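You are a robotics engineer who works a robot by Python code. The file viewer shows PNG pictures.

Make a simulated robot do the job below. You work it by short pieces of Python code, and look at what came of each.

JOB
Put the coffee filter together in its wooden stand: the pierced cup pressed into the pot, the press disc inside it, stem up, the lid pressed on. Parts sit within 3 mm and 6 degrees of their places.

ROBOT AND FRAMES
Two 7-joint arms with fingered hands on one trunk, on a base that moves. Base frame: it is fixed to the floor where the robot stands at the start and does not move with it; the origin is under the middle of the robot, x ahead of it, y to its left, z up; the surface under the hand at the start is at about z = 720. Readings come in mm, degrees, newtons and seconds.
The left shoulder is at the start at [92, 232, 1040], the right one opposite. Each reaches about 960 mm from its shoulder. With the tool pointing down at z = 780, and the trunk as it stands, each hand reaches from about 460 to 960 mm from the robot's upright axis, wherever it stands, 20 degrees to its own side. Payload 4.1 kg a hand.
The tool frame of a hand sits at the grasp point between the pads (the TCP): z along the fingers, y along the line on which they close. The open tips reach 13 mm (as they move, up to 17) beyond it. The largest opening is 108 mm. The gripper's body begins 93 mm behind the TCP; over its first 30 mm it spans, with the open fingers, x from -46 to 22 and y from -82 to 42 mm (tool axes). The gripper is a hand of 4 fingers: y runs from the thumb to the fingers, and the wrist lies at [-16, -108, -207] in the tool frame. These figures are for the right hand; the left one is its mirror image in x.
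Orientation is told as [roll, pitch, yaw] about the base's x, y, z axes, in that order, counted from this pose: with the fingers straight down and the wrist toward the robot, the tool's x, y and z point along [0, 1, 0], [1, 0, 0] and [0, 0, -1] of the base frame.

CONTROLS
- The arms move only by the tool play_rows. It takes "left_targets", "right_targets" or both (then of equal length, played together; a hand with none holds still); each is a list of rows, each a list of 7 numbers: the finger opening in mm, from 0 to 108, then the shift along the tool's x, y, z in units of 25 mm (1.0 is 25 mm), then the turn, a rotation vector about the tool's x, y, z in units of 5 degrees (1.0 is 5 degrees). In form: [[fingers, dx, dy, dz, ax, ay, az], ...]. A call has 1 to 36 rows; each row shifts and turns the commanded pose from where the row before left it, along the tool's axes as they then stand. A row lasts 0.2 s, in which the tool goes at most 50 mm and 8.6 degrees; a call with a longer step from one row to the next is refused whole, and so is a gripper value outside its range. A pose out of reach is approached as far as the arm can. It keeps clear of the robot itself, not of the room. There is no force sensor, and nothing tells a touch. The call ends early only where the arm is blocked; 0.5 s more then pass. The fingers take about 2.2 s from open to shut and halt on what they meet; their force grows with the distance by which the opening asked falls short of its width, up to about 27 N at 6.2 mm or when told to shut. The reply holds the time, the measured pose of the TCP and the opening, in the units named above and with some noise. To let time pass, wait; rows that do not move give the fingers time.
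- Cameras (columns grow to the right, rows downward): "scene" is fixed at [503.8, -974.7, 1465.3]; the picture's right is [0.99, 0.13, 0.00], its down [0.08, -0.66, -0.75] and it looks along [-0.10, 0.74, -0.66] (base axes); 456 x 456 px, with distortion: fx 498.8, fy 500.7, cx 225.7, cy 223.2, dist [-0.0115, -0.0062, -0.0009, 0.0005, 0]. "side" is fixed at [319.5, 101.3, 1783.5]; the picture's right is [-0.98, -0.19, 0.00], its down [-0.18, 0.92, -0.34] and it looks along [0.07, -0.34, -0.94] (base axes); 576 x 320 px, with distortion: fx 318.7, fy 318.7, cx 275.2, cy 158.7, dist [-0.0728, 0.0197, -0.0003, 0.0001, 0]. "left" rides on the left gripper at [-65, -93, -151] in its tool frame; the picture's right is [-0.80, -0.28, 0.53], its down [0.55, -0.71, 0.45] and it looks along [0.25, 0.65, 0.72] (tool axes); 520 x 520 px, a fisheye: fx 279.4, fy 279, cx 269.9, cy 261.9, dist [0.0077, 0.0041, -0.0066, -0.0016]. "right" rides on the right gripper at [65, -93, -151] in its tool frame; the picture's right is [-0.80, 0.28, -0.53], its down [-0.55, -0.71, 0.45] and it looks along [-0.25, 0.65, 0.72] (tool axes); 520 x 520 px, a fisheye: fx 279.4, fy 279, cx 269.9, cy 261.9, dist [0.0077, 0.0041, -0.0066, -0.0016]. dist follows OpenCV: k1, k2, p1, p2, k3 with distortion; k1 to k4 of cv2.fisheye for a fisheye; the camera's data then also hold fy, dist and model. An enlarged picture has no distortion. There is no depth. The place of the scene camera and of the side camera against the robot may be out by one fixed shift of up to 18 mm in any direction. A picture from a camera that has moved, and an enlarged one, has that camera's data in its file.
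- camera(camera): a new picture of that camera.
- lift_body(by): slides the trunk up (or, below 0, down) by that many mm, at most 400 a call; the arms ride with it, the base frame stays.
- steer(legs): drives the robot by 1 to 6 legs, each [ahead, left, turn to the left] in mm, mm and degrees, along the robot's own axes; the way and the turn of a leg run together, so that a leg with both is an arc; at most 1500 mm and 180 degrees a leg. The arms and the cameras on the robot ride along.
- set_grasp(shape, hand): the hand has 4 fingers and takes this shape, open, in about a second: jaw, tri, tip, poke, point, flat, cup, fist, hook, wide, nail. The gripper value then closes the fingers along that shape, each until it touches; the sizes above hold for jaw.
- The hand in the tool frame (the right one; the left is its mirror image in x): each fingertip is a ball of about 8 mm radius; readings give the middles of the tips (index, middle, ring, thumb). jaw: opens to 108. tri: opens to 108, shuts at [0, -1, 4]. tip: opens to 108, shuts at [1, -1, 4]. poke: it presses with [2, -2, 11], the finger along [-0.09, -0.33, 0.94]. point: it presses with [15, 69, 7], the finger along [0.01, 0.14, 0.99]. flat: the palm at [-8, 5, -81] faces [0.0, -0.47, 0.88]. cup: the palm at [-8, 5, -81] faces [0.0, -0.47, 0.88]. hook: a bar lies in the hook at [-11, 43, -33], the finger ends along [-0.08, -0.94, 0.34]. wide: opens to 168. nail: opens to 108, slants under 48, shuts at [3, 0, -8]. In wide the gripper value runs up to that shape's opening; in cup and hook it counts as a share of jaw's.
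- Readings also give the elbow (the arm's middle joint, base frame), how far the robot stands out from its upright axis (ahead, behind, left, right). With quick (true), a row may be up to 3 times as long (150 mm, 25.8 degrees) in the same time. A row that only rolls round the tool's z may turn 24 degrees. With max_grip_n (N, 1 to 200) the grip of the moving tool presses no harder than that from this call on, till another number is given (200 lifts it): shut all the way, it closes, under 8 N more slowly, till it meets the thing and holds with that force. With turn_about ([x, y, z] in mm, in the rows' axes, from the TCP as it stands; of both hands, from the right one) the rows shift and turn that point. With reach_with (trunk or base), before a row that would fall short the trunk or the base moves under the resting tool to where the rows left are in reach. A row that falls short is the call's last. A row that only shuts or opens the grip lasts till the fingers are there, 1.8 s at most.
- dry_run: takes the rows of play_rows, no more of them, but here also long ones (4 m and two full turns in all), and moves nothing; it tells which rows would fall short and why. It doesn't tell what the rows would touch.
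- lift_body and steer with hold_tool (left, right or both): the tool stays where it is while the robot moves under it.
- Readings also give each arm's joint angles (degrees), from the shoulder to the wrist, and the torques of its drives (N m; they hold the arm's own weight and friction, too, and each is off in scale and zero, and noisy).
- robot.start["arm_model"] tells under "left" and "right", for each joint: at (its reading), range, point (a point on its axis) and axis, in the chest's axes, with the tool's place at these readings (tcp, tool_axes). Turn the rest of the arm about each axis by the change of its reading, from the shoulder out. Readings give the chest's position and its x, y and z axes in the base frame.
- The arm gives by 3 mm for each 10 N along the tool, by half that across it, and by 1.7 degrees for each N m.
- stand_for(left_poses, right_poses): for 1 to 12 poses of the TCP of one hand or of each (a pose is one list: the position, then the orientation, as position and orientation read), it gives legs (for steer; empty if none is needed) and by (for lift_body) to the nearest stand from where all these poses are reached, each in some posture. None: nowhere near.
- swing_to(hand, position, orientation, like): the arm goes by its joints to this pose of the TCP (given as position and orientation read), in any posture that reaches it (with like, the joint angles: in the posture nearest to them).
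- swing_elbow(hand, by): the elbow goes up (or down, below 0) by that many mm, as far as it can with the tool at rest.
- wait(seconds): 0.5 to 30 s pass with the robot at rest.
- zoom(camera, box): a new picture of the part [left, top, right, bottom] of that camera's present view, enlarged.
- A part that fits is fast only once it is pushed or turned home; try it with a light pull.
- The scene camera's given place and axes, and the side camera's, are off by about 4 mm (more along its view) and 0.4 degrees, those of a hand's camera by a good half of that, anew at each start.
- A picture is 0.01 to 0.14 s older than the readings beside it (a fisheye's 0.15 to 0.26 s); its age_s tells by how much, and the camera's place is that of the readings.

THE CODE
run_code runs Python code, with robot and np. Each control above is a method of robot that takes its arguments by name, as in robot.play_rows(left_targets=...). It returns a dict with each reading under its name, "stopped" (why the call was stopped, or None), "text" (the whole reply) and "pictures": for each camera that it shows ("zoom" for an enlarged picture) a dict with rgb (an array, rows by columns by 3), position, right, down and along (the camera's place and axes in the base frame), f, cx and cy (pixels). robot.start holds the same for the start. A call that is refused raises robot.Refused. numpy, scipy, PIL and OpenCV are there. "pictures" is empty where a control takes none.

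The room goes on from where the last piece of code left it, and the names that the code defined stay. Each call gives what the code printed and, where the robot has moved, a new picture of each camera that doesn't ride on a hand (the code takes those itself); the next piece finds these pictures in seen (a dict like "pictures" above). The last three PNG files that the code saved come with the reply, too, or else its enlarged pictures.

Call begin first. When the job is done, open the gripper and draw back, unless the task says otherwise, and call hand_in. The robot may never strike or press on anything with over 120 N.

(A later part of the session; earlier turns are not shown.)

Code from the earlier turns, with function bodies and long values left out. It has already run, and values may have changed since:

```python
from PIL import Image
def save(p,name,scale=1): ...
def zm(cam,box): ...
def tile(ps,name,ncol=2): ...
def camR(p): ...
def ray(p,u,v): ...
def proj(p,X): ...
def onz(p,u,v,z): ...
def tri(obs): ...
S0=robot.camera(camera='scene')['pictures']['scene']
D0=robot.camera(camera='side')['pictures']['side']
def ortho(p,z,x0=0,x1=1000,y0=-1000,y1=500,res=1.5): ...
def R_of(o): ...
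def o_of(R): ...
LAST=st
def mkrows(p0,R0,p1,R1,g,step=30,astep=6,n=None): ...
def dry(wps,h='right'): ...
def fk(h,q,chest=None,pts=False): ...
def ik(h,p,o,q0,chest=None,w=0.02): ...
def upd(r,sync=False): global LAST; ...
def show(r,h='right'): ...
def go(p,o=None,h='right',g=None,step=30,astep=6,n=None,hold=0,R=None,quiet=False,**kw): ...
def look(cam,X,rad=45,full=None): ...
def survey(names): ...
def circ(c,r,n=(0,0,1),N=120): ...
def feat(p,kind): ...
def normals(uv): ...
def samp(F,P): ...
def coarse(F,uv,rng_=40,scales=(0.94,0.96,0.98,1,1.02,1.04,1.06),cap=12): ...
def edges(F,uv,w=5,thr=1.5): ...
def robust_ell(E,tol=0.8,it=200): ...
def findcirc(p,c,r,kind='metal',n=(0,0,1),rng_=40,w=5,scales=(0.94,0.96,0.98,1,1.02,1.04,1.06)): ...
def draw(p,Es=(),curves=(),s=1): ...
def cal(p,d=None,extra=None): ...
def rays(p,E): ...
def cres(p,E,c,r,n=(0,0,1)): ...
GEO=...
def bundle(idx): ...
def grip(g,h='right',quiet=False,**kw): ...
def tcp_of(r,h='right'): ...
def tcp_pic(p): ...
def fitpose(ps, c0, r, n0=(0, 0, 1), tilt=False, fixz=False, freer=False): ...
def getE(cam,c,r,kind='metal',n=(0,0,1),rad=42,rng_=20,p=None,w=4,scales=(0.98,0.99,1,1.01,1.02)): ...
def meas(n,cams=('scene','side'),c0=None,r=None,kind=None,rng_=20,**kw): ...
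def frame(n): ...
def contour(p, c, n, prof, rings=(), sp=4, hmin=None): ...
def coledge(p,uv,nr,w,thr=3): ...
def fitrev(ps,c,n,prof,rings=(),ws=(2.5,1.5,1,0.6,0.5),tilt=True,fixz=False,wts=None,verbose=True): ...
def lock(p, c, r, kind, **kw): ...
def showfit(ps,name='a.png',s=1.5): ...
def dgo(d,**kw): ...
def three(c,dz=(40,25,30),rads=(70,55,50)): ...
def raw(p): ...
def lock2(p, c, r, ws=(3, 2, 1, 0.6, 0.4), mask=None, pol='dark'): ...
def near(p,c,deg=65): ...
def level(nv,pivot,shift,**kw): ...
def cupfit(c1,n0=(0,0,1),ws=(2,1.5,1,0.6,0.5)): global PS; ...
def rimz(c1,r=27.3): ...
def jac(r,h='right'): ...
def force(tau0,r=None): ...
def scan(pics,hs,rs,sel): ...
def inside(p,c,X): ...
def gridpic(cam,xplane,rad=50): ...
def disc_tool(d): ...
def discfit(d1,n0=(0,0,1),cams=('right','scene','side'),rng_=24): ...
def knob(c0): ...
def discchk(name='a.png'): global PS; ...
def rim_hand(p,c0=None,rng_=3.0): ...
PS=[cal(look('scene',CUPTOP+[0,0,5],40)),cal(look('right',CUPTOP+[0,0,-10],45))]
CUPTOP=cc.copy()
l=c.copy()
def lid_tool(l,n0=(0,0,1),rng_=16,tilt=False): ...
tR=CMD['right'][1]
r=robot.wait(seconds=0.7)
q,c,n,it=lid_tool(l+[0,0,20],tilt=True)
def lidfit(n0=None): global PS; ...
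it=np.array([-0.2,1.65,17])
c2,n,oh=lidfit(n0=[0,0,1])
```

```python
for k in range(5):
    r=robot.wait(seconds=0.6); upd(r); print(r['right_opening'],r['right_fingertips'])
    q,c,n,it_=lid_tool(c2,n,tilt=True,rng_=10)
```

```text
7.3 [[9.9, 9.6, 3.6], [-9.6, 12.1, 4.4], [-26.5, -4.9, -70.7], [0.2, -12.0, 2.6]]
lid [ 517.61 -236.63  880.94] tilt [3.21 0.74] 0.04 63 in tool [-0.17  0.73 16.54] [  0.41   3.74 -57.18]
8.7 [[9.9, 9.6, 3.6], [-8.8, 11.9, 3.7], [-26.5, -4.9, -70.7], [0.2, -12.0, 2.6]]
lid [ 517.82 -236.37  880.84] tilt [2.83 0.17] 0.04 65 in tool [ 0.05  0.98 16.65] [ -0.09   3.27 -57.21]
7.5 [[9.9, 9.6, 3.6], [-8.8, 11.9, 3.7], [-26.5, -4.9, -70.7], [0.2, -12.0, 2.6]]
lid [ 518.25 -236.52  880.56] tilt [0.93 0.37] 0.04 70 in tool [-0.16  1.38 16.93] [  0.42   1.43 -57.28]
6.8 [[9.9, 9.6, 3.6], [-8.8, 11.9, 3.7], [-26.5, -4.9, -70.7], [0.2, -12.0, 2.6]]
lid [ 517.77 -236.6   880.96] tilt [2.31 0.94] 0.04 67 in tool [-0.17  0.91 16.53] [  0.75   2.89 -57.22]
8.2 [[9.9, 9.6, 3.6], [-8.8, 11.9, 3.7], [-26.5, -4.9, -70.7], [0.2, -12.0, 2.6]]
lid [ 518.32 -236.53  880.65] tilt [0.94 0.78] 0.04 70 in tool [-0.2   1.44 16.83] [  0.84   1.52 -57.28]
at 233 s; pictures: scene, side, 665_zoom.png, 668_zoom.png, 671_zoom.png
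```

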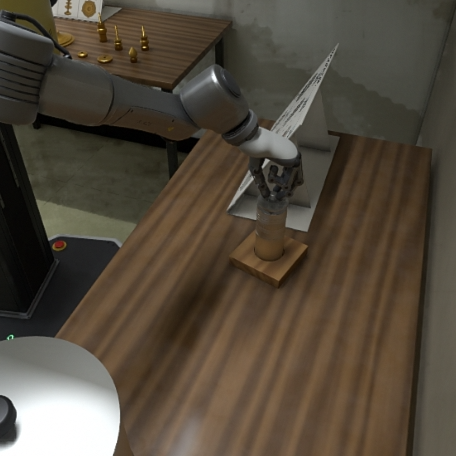

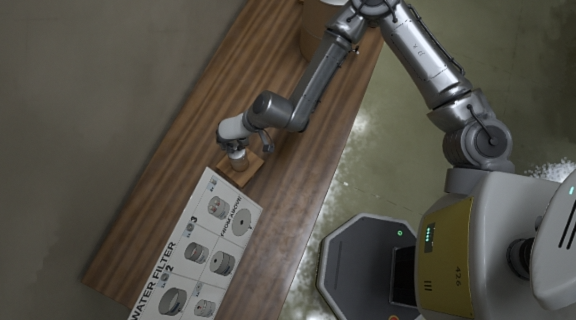

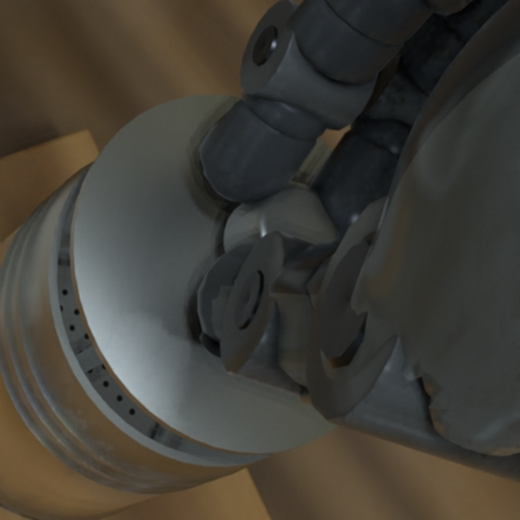

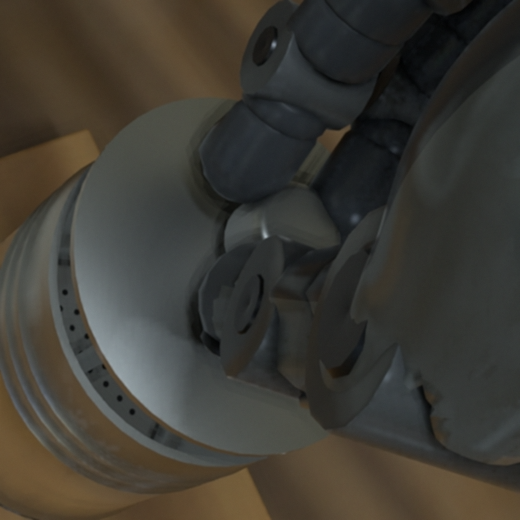

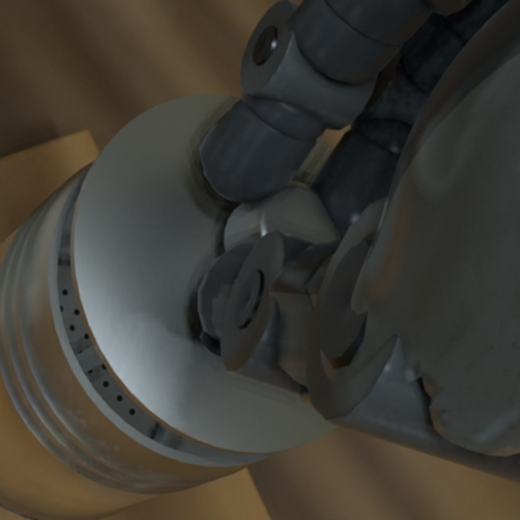

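```python
level([np.radians(2.2),np.radians(0.5),1],c2,[-0.3,-0.4,0],n=2,hold=2)
it=np.array([-0.1,1.0,16.7])
c2,n,oh=lidfit(n0=[0,0,1]); TAU0=np.array(LAST['right_joint torques'])
o=c2-CUPTOP
dgo([-o[0]*0.7,-o[1]*0.7,-(o[2]-6.0)],step=1.5,hold=2); print('F',force(TAU0))
c2,n,oh=lidfit(n0=[0,0,1])
```

```text
t 234.0 stopped None right [514.7, -236.7, 896.9] [0.0, -2.5, 9.9] open 7.0 q [88.0, 71.4, -109.2, 121.2, 35.5, -44.1, 88.8]
   err [ 0.9  0.5 -0.9]
lid [ 516.55 -236.63  879.01] tilt [-0.78  0.54] 0.04 73 in tool [-0.22  1.2  16.67] [  0.85   1.85 -57.27]
  hand: lid-rim [-1.6 -0.3 14.3]
fit [ 517.54 -236.79  878.97] tilt [-0.78  0.54] med 0.12 [99, 89]
  fixed: lid-rim [-0.6 -0.5 11.2]
t 235.7 stopped None right [514.9, -237.0, 892.1] [0.0, -2.5, 10.0] open 7.7 q [87.3, 71.2, -109.0, 120.9, 34.8, -44.1, 89.1]
   err [ 0.7 -0.1 -0.6]
F [-0.5 -0.1  0.7]
lid [ 516.69 -236.86  874.41] tilt [-0.71  0.35] 0.04 68 in tool [-0.26  1.47 17.13] [  0.54   1.84 -57.27]
  hand: lid-rim [-1.7  0.6  6. ]
fit [ 517.54 -236.79  874.69] tilt [-0.71  0.35] med 0.12 [90, 85]
  fixed: lid-rim [-0.6 -0.5  6.9]
at 236 s; pictures: scene, side, a.png, b.png
```

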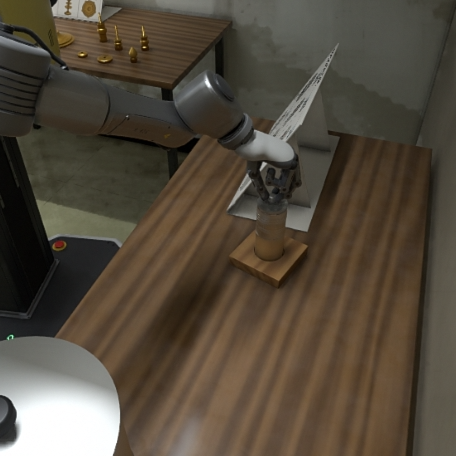

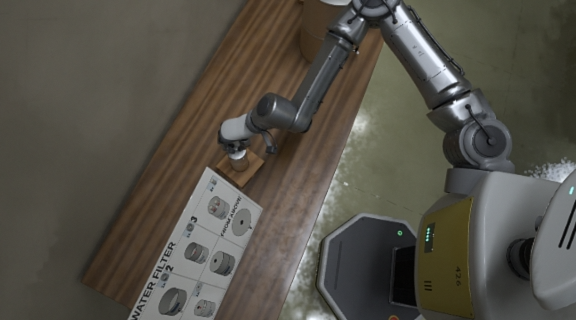

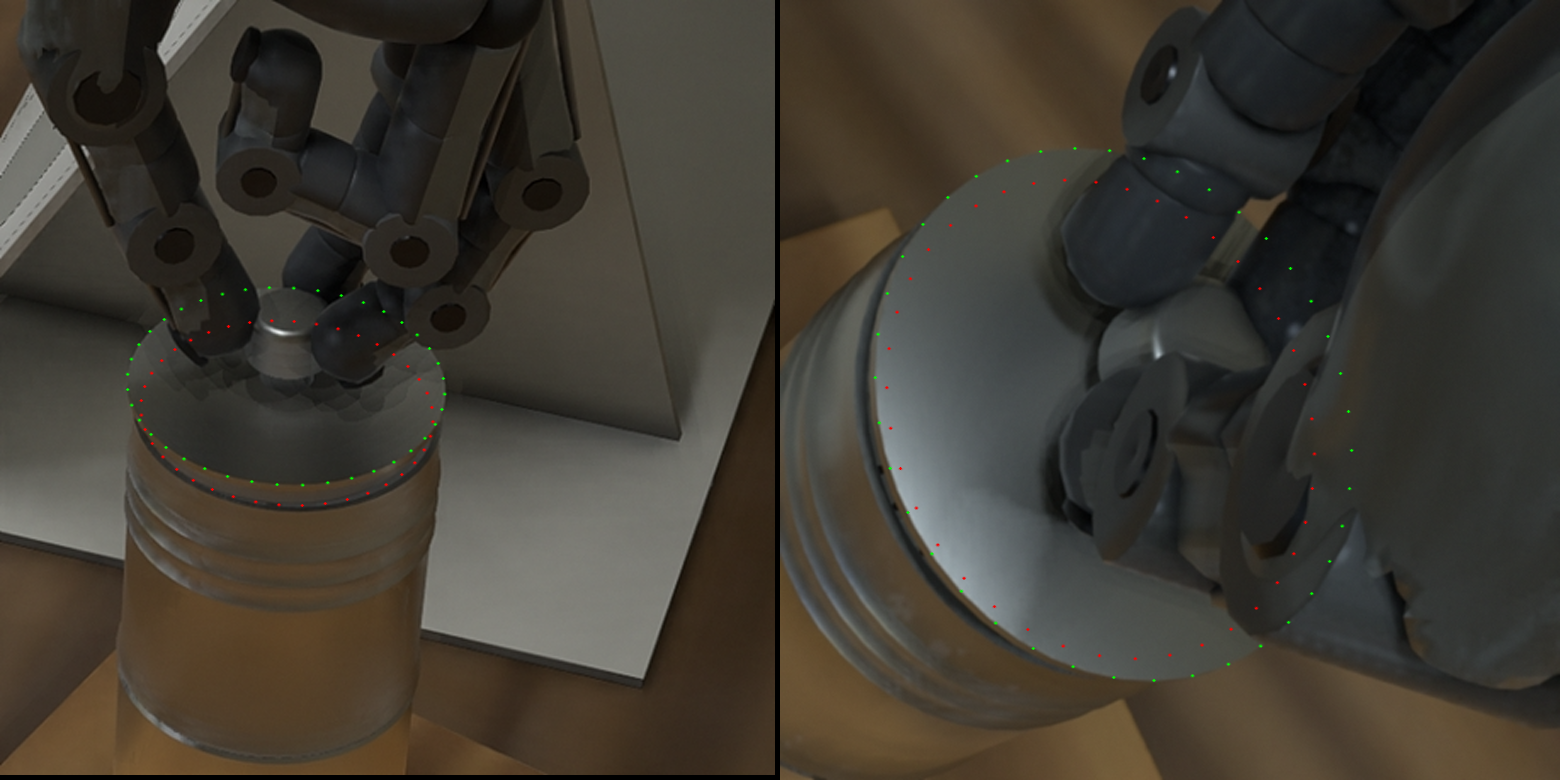

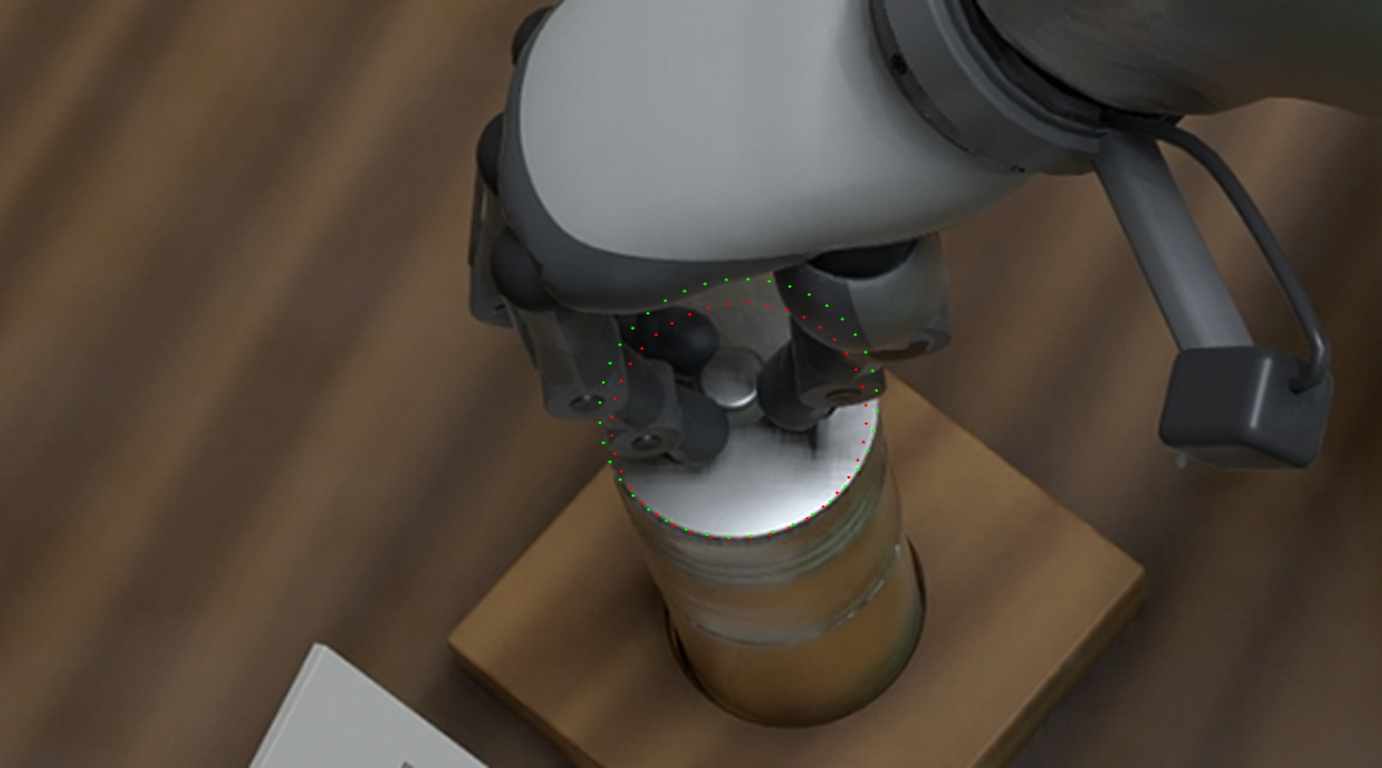

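```python
def lidpose(c0):
    ps=[cal(look('scene',c0-[0,0,8],40)),cal(look('side',c0-[0,0,8],36))]
    q,c,n,it_=lid_tool(c0,[0,0,1],tilt=True,rng_=14)
    ps=[getE(None,c0,29.5,p=p,n=n,rng_=8,scales=(1,)) for p in ps]
    c2,_=fitrev(ps,fitpose(ps,c0,29.5,n)[0],n,None,rings=[(0,29.5)],ws=(0.6,0.4),tilt=False,verbose=False); print('  lid-rim',c2-CUPTOP,'F',force(TAU0))
    return c2,n,ps
dgo([0.6,0.4,0],n=1,quiet=True); ims=[]
for k in range(4):
    dgo([0,0,-2],step=1,hold=2); c2,n,ps=lidpose(c2-[0,0,1.5]); ims.append(draw(ps[0],s=1.3))
    if force(TAU0)[2]>4: break
tile(ims,'a.png')
```

```text
t 237.7 stopped None right [514.8, -236.5, 888.0] [0.0, -2.5, 9.9] open 8.3 q [88.3, 71.1, -110.3, 121.0, 34.5, -43.7, 89.9]
   err [-0.  -0.  -2.7]
lid [ 516.9  -236.19  872.17] tilt [-1.39  0.33] 0.04 75 in tool [-0.18  1.51 16.8 ] [  0.74   1.25 -57.29]
  lid-rim [-0.8 -0.2  4.2] F [-0.6 -0.4  1.1]
t 239.0 stopped None right [515.2, -237.1, 887.6] [0.0, -2.5, 9.9] open 7.9 q [88.0, 70.9, -110.2, 120.6, 34.5, -43.5, 89.8]
   err [ 0.4 -0.6 -1.1]
lid [ 517.76 -237.31  871.89] tilt [-0.52 -0.2 ] 0.04 75 in tool [-0.02  1.25 16.82] [ -0.02   2.05 -57.26]
  lid-rim [ 0.2 -0.5  2.9] F [-0.8 -0.1  0.8]
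t 240.3 stopped None right [516.2, -236.1, 886.6] [0.0, -2.5, 9.9] open 7.0 q [87.8, 70.8, -110.1, 120.5, 34.2, -43.5, 89.9]
   err [ 1.4  0.4 -0.1]
lid [ 518.25 -236.74  868.98] tilt [0.02 0.12] 0.04 74 in tool [-0.11  1.14 16.69] [  0.17   2.6  -57.24]
  lid-rim [ 0.1 -0.4  1.4] F [ 1.  -0.   1.3]
t 241.6 stopped None right [516.3, -235.9, 886.1] [-0.1, -2.6, 10.0] open 8.0 q [87.7, 70.7, -110.1, 120.4, 34.1, -43.5, 90.0]
   err [1.5 0.6 1.4]
lid [ 517.23 -235.87  870.1 ] tilt [ 0.14 -0.15] 0.04 75 in tool [-0.16  1.17 16.43] [ -0.03   2.69 -57.23]
  lid-rim [ 0.1 -0.2  1.5] F [-1.  -0.7  5. ]
at 242 s; pictures: scene, side, a.png
```

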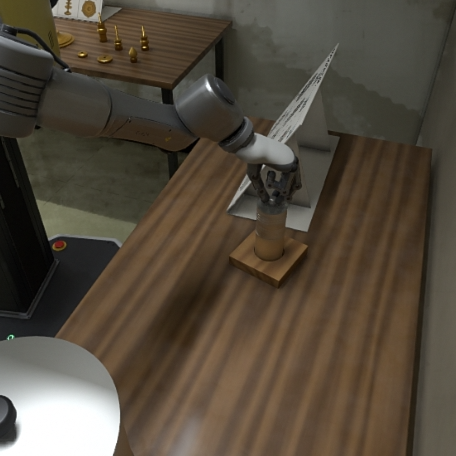

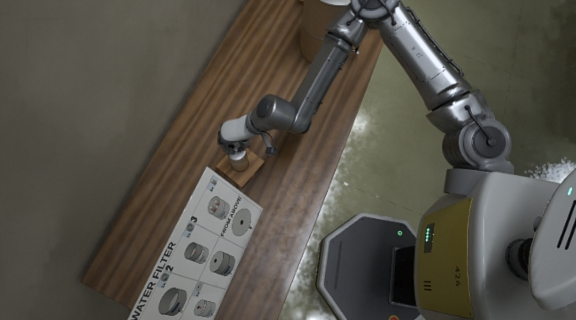

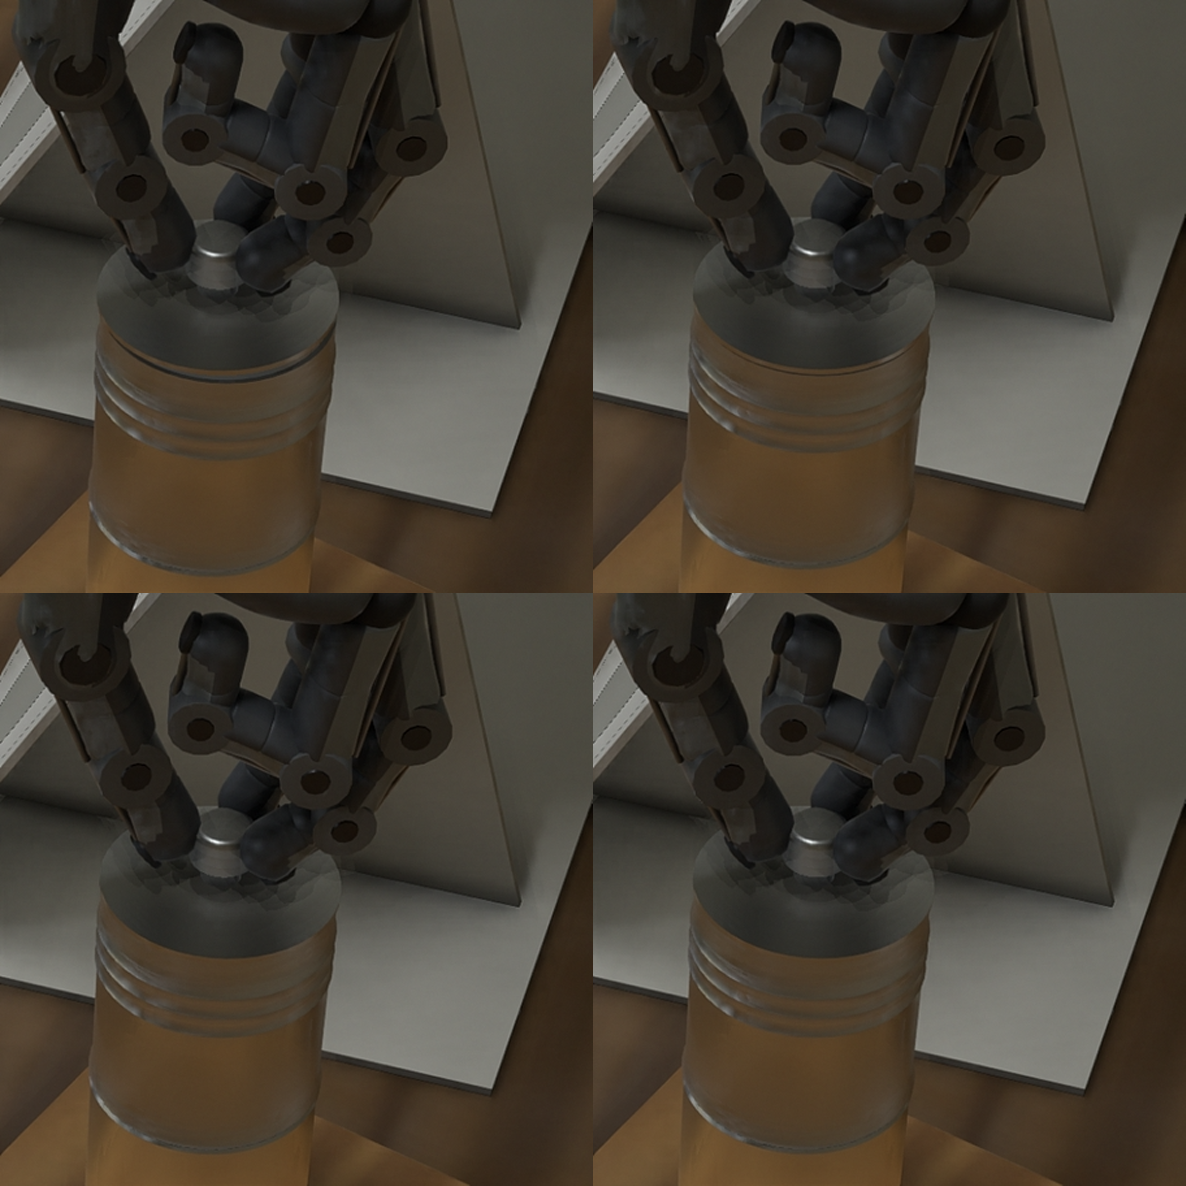

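```python
ims=[]
for k in range(8):
    dgo([0,0,-2],step=1,hold=2); c2,n,ps=lidpose(c2); ims.append(draw(ps[0],s=1.2)); print('  ',LAST['right_fingertips'])
    if force(TAU0)[2]>19: break
tile(ims[-3:],'a.png',3)
```

```text
t 242.9 stopped None right [515.7, -236.1, 884.5] [-0.1, -2.6, 10.0] open 8.5 q [87.4, 70.6, -110.0, 120.3, 33.8, -43.5, 90.1]
   err [0.9 0.4 1.8]
lid [ 517.64 -235.2   869.41] tilt [ 0.4 -0. ] 0.04 72 in tool [-0.19  0.95 15.4 ] [  0.02   3.04 -57.22]
  lid-rim [ 0.2 -0.1  1.4] F [-0.9 -1.3  8.1]
   [[8.6, 8.9, 4.2], [-8.8, 11.9, 3.7], [-26.5, -4.9, -70.7], [0.2, -12.0, 2.6]]
t 244.2 stopped None right [515.8, -236.3, 883.6] [-0.1, -2.8, 9.9] open 9.8 q [87.3, 70.6, -109.9, 120.3, 33.6, -43.6, 90.2]
   err [1.  0.2 2.9]
lid [ 516.95 -235.76  869.52] tilt [0.19 0.03] 0.04 74 in tool [-0.28  1.04 14.7 ] [  0.14   2.89 -57.23]
  lid-rim [-0.  -0.2  1.4] F [ 0.1 -0.8  8.8]
   [[8.6, 8.9, 4.2], [-9.0, 12.4, 3.0], [-26.5, -4.9, -70.7], [-0.1, -12.5, 2.6]]
t 245.5 stopped None right [515.6, -234.6, 881.8] [-0.1, -2.8, 9.9] open 8.4 q [87.0, 70.4, -109.8, 120.1, 33.4, -43.5, 90.3]
   err [0.8 1.9 3.1]
lid [ 517.36 -236.54  869.28] tilt [0.11 0.25] 0.04 71 in tool [-0.56  0.83 12.76] [  0.23   2.88 -57.22]
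  lid-rim [ 0.3 -0.2  1.4] F [-2.  -1.6 11. ]
   [[8.6, 8.9, 4.2], [-9.0, 12.4, 3.0], [-26.5, -4.9, -70.7], [-0.1, -11.8, 2.9]]
t 246.8 stopped None right [515.5, -234.8, 881.4] [0.0, -2.7, 10.0] open 8.4 q [86.9, 70.4, -109.8, 119.9, 33.6, -43.4, 90.2]
   err [0.7 1.7 4.7]
lid [ 517.7  -236.52  869.09] tilt [ 0.41 -0.32] 0.04 69 in tool [-0.44  1.24 12.57] [ -0.33   3.   -57.22]
  lid-rim [ 0.4 -0.1  1.5] F [-1.8 -0.9 11.9]
   [[9.9, 9.4, 3.9], [-8.7, 12.0, 3.2], [-26.5, -4.9, -70.7], [-0.1, -11.8, 2.9]]
t 248.1 stopped None right [516.6, -235.8, 881.2] [0.0, -2.7, 10.1] open 9.3 q [86.8, 70.3, -109.8, 119.8, 33.5, -43.3, 90.1]
   err [1.8 0.7 6.5]
lid [ 518.51 -236.02  870.14] tilt [ 0.52 -0.75] 0.04 69 in tool [-0.41  1.75 12.85] [ -0.65   3.01 -57.22]
  lid-rim [0.7 0.2 1.5] F [-2.2 -0.8 15.9]
   [[9.9, 9.4, 3.9], [-8.7, 12.5, 3.9], [-26.5, -4.9, -70.7], [1.2, -11.8, 2.5]]
t 249.0 stopped None right [515.1, -235.0, 881.2] [0.0, -2.7, 10.1] open 8.9 q [86.7, 70.3, -109.7, 119.9, 33.5, -43.3, 90.1]
   err [0.3 1.5 8.5]
lid [ 519.96 -235.87  869.36] tilt [ 0.25 -0.45] 0.04 68 in tool [-0.39  2.01 12.46] [ -0.37   2.82 -57.23]
  lid-rim [0.4 0.5 1.5] F [-1.4 -1.2 17.7]
   [[9.9, 9.4, 3.9], [-8.7, 12.5, 3.9], [-26.5, -4.9, -70.7], [1.2, -10.7, 2.1]]
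t 249.9 stopped None right [515.3, -234.6, 881.1] [-0.1, -2.7, 10.1] open 9.0 q [86.7, 70.1, -109.7, 119.7, 33.6, -43.3, 90.1]
   err [ 0.5  1.9 10.4]
lid [ 520.17 -235.49  869.79] tilt [0.15 0.33] 0.05 71 in tool [-0.38  2.04 11.94] [  0.4    2.85 -57.23]
  lid-rim [0.7 0.7 1.4] F [-3.9 -3.6 25. ]
   [[9.9, 9.4, 3.9], [-8.7, 12.5, 3.9], [-26.5, -4.9, -70.7], [1.2, -10.7, 2.1]]
at 250 s; pictures: scene, side, a.png
```

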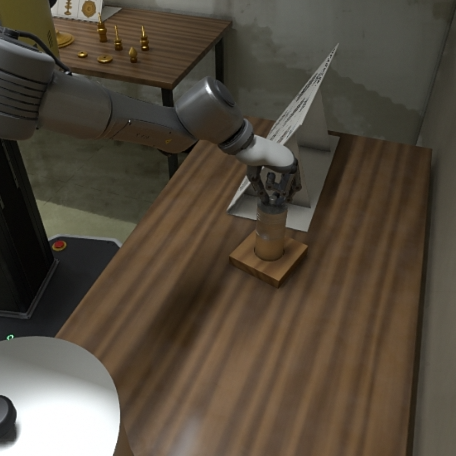

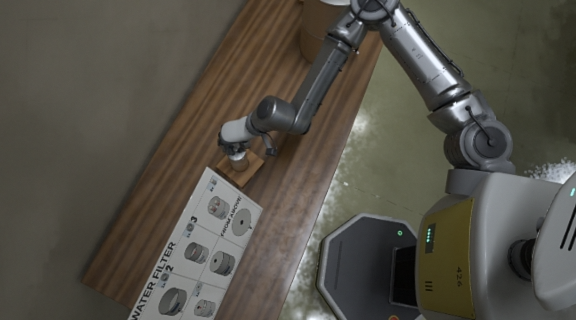

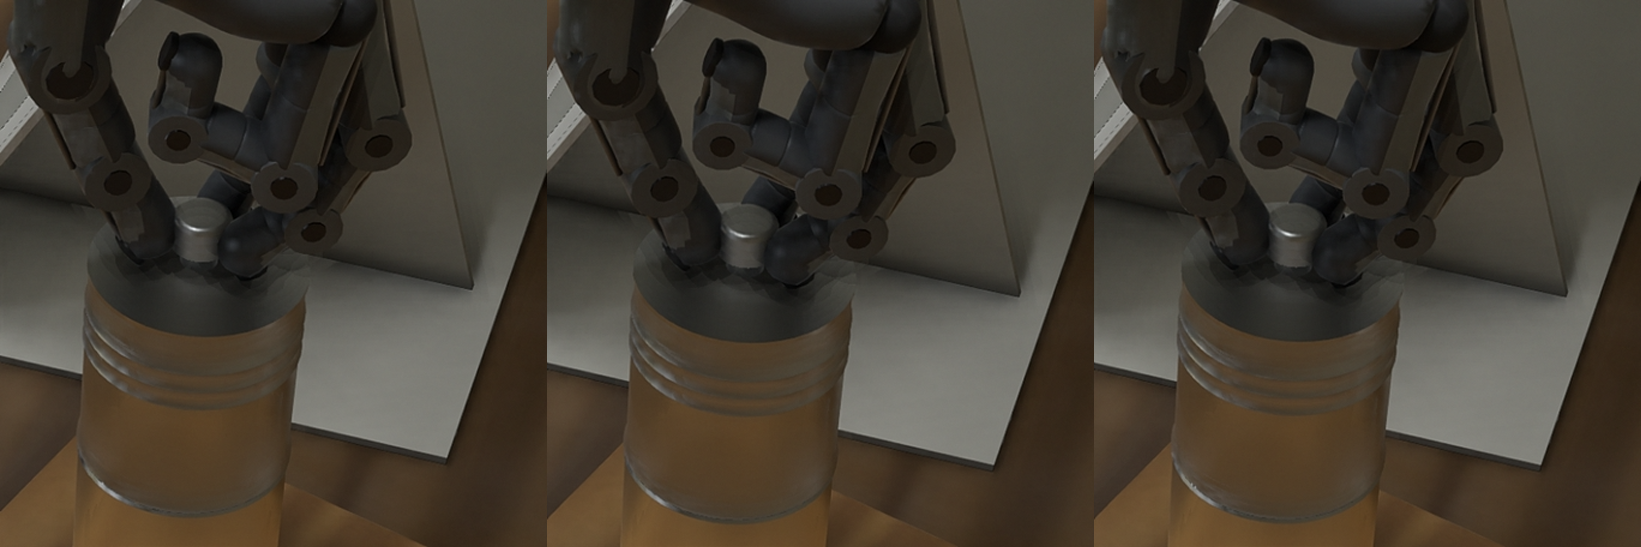

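```python
dgo([0,0,11],step=2,hold=2); c2,n,ps=lidpose(c2)
i0=cal(look('scene',CUPTOP-[0,0,55],70))
dgo([0,0,5],step=1.25,hold=2); c3,n,ps=lidpose(c2+[0,0,3.5])
i1=cal(look('scene',CUPTOP-[0,0,55],70))
tile([draw(i0,s=1.8),draw(i1,s=1.8)],'a.png')
```

```text
t 251.6 stopped None right [516.6, -235.0, 882.2] [-0.1, -2.5, 9.9] open 8.1 q [86.8, 70.5, -109.4, 120.3, 33.8, -43.9, 90.0]
   err [1.8 1.5 0.5]
lid [ 518.21 -236.08  869.85] tilt [ 0.49 -0.54] 0.05 72 in tool [-0.41  1.73 12.59] [ -0.51   2.95 -57.23]
  lid-rim [0.6 0.9 1.5] F [-0.5 -0.8  3.3]
t 253.0 stopped None right [516.3, -235.6, 884.1] [-0.1, -2.5, 9.9] open 7.7 q [87.1, 70.7, -109.4, 120.5, 34.1, -43.9, 89.7]
   err [ 1.5  0.9 -2.6]
lid [ 517.91 -235.43  871.63] tilt [ 0.46 -0.29] 0.04 67 in tool [-0.39  1.77 13.43] [ -0.25   2.85 -57.23]
  lid-rim [0.7 0.3 2.6] F [ 1.2  0.5 -3. ]
at 253 s; pictures: scene, side, a.png
```

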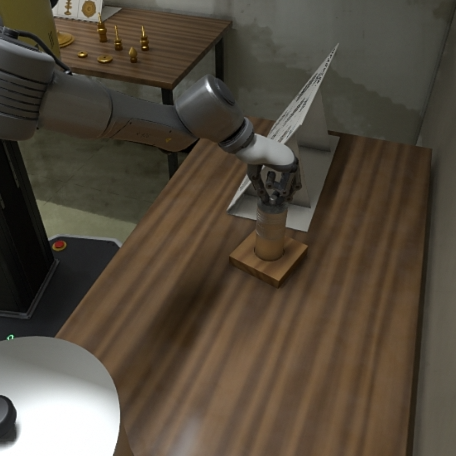

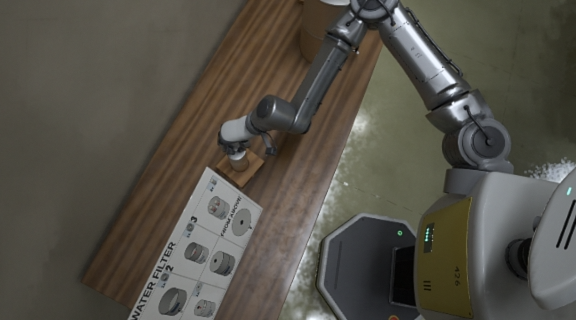

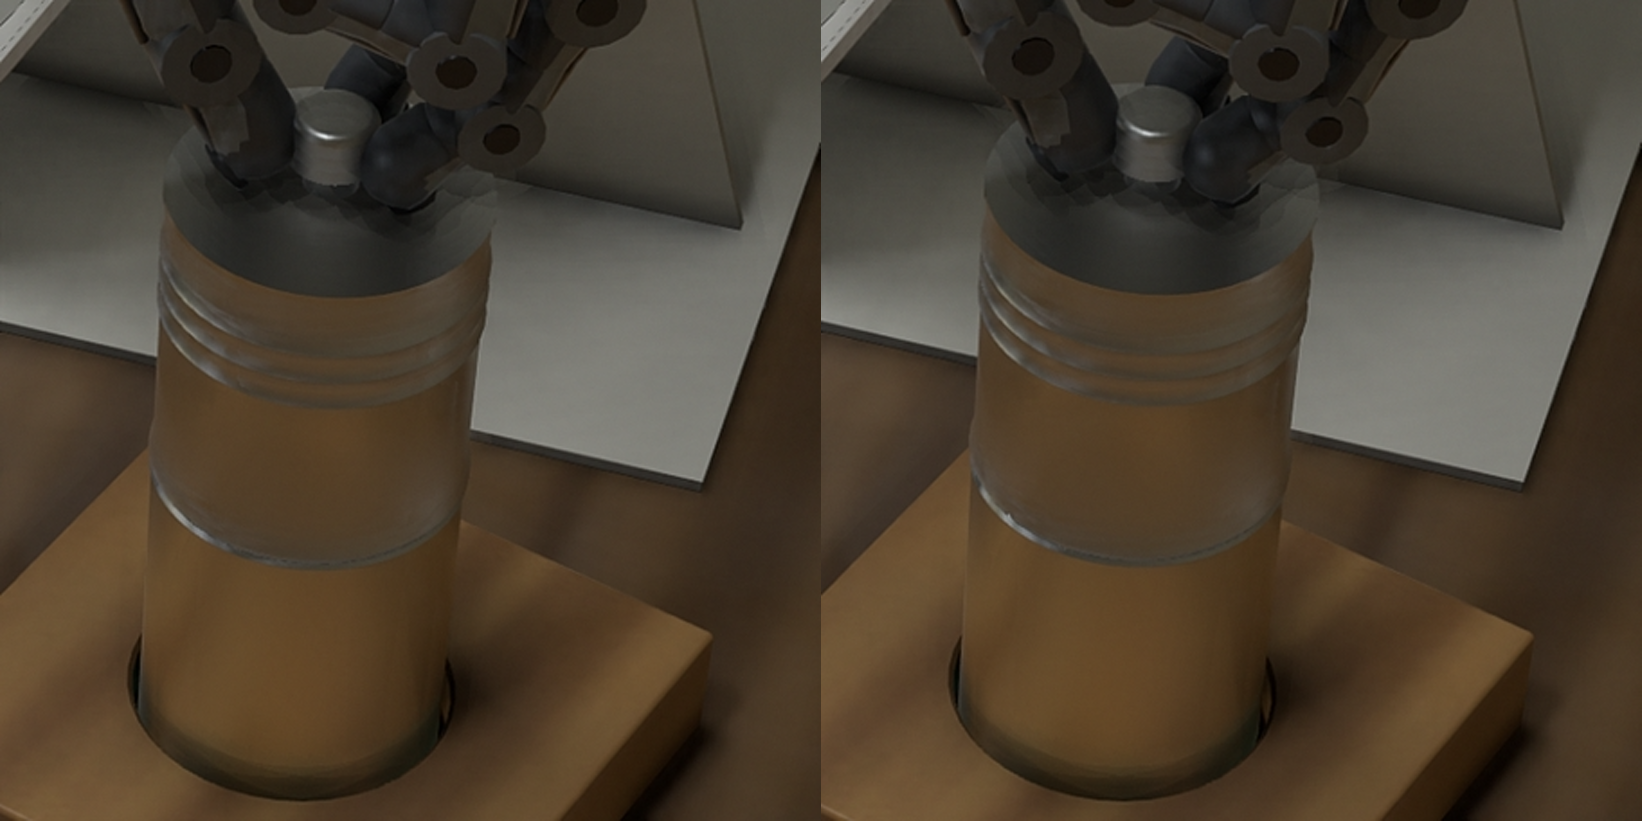

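```python
dgo([0,-0.3,2],step=1,hold=2); c3,n,ps=lidpose(c3+[0,0,2])
i1=cal(look('scene',CUPTOP-[0,0,55],70))
dz=(c3-CUPTOP)[2]-1.45
dgo([0,0,-dz-7],step=1.25,hold=2); c3,n,ps=lidpose(c2)
dgo([0,0,3.5],step=1.5,hold=1); print(force(TAU0))
grip(16); grip(34)
dgo([0,0,20],step=5); dgo([0,0,35],step=12)
i2=cal(look('scene',CUPTOP-[0,0,55],70))
tile([draw(i1,s=1.8),draw(i2,s=1.8)],'a.png')
```

```text
t 254.1 stopped None right [516.8, -235.0, 886.2] [-0.1, -2.5, 9.9] open 7.7 q [87.3, 70.7, -109.3, 120.4, 34.6, -43.9, 89.4]
   err [ 2.   1.8 -2.5]
lid [ 519.71 -235.95  872.27] tilt [ 1.08 -0.3 ] 0.04 71 in tool [-0.38  1.75 13.66] [ -0.5    3.48 -57.2 ]
  lid-rim [1.9 0.7 4.6] F [-1.  -0.5 -1.1]
t 256.4 stopped None right [515.8, -233.6, 881.2] [-0.1, -2.7, 9.9] open 8.9 q [86.3, 70.2, -109.6, 119.8, 33.0, -43.4, 90.4]
   err [1.  3.2 2.7]
lid [ 518.81 -235.88  870.14] tilt [ 0.54 -0.47] 0.03 66 in tool [-0.59  1.79 12.54] [ -0.48   3.12 -57.21]
  lid-rim [0.9 0.5 1.4] F [-1.2  0.3  8. ]
t 257.7 stopped None right [516.2, -233.7, 881.5] [-0.1, -2.5, 9.9] open 8.9 q [86.5, 70.2, -109.5, 119.8, 33.3, -43.5, 90.3]
   err [ 1.4  3.1 -0.5]
[-0.5  0.5  2.7]
grip 16 -> 15.3 [[11.2, 13.1, 4.4], [-10.1, 14.7, 3.6], [-26.5, -4.9, -70.7], [0.1, -14.7, 1.6]] [516.7, -235.7, 882.7] None
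grip 34 -> 35.8 [[10.9, 24.5, 4.4], [-10.1, 24.3, 3.5], [-27.4, -8.1, -59.9], [-2.3, -26.6, 2.8]] [516.8, -235.9, 880.1] None
t 261.3 stopped None right [516.1, -235.7, 901.7] [-0.1, -2.5, 9.8] open 35.8 q [88.7, 71.5, -109.3, 121.2, 36.3, -44.1, 88.5]
   err [ 1.3  1.1 -0.3]
t 262.3 stopped None right [514.6, -236.1, 936.9] [-0.1, -2.5, 9.8] open 35.8 q [94.1, 73.4, -110.0, 123.1, 42.3, -44.6, 85.5]
   err [-0.2  0.7 -0.1]
at 262 s; pictures: scene, side, a.png
```

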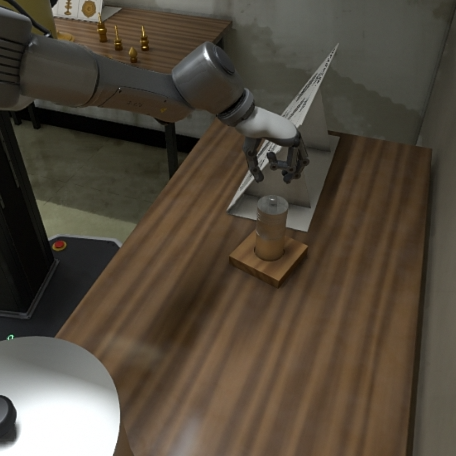

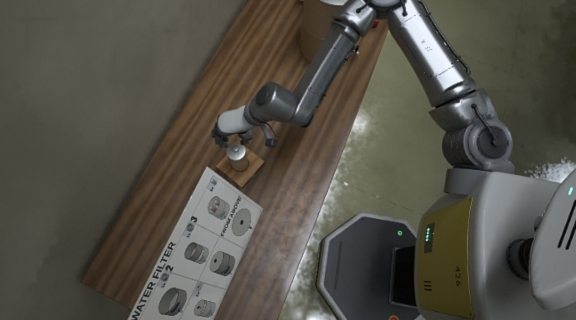

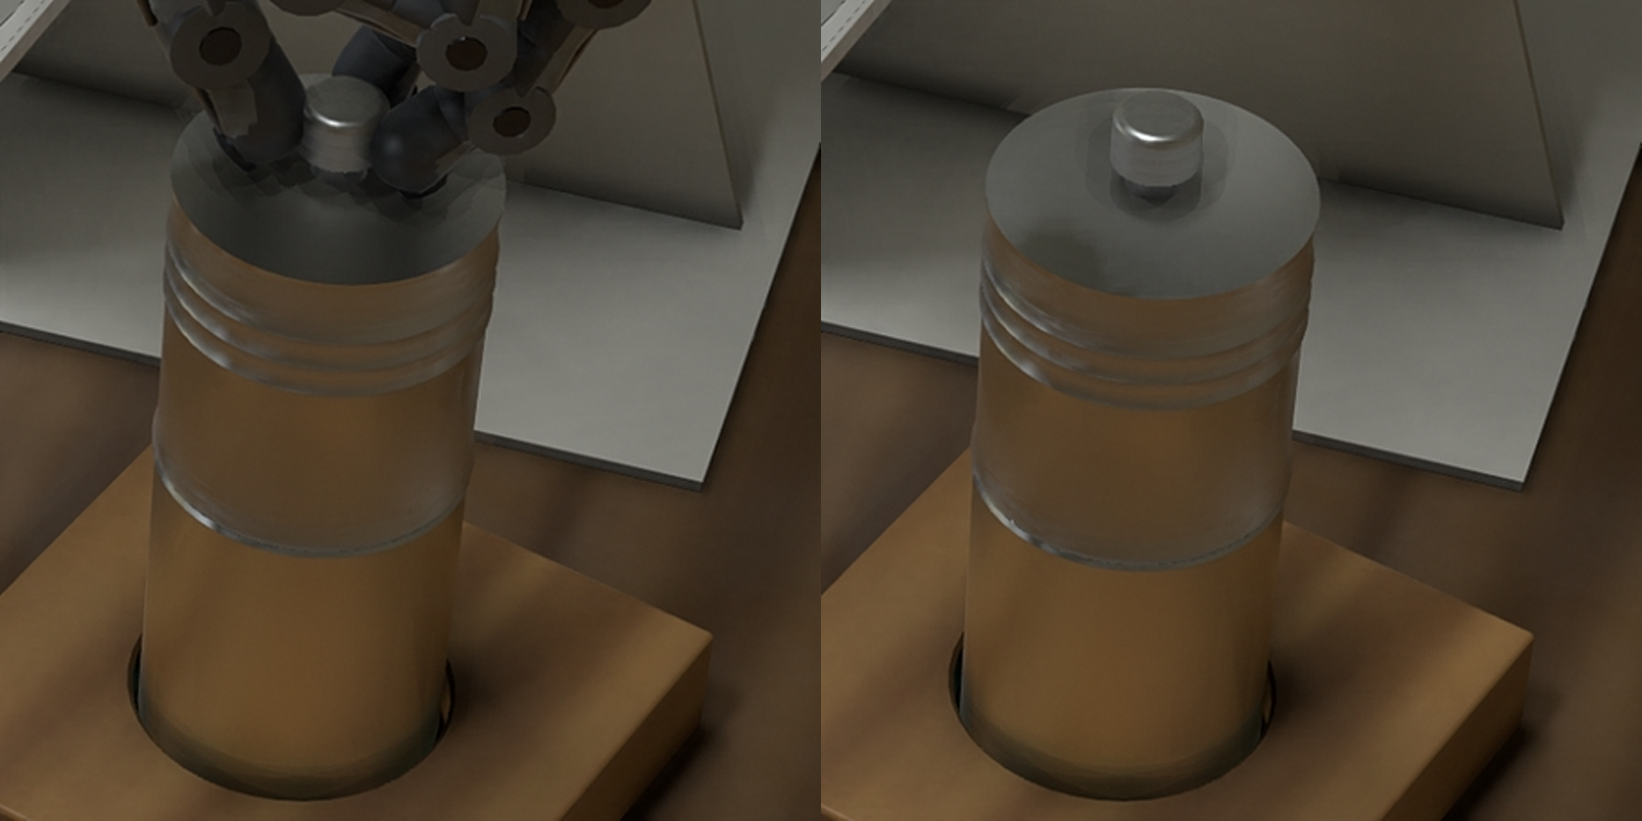

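```python
go([470,-300,965],[0,0,10],step=20,hold=1)
ph=cal(look('right',CUPTOP-[0,0,50],85))
go([420,-400,1040],[0,0,0],step=25); grip(108,max_grip_n=200)
r=robot.wait(seconds=3); upd(r)
c0=CUPTOP+[0.9,0.3,1.45]
ps=[getE(cam,c0,29.5,rng_=6,scales=(1,)) for cam in('scene','side')]
c,n=fitrev(ps,c0,[0,0,1],None,rings=[(0,29.5)],ws=(0.8,0.5,0.4))
print('lid centre vs pocket centre',c-GEO['stand'][:3],' above cup rim',c[2]-CUPTOP[2])
S1=robot.camera(camera='scene')['pictures']['scene']; D1=robot.camera(camera='side')['pictures']['side']
tile([draw(S0,s=1.7),draw(S1,s=1.7)],'a.png')
tile([draw(cal(look('scene',CUPTOP-[0,0,65],95)),s=1.7),draw(ph,s=1.5)],'b.png')
tile([draw(D0,s=1.5),draw(D1,s=1.5)],'c.png')
```

```text
t 263.9 stopped None right [470.0, -298.3, 963.5] [0.1, 0.3, 10.1] open 35.8 q [98.7, 84.8, -113.0, 129.1, 50.9, -42.7, 74.8]
   err [ 0.   1.7 -1.5]
t 265.6 stopped None right [421.5, -399.2, 1039.0] [-0.1, 0.0, 0.1] open 35.8 q [106.4, 102.8, -110.0, 133.6, 66.5, -51.1, 61.9]
   err [ 1.5  0.8 -1. ]
grip 108 -> 104.8 [[9.9, 60.6, 3.8], [-9.6, 61.7, 5.5], [-27.4, -8.1, -59.9], [-7.3, -60.5, 2.6]] [421.2, -399.1, 1038.8] None
fit [ 518.92 -235.96  869.26] tilt [ 0.13 -0.08] med 0.13 [120, 119]
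lid centre vs pocket centre [ -0.1   0.6 122.2]  above cup rim 1.4483627706896414
at 270 s; pictures: scene, side, a.png, b.png, c.png
```

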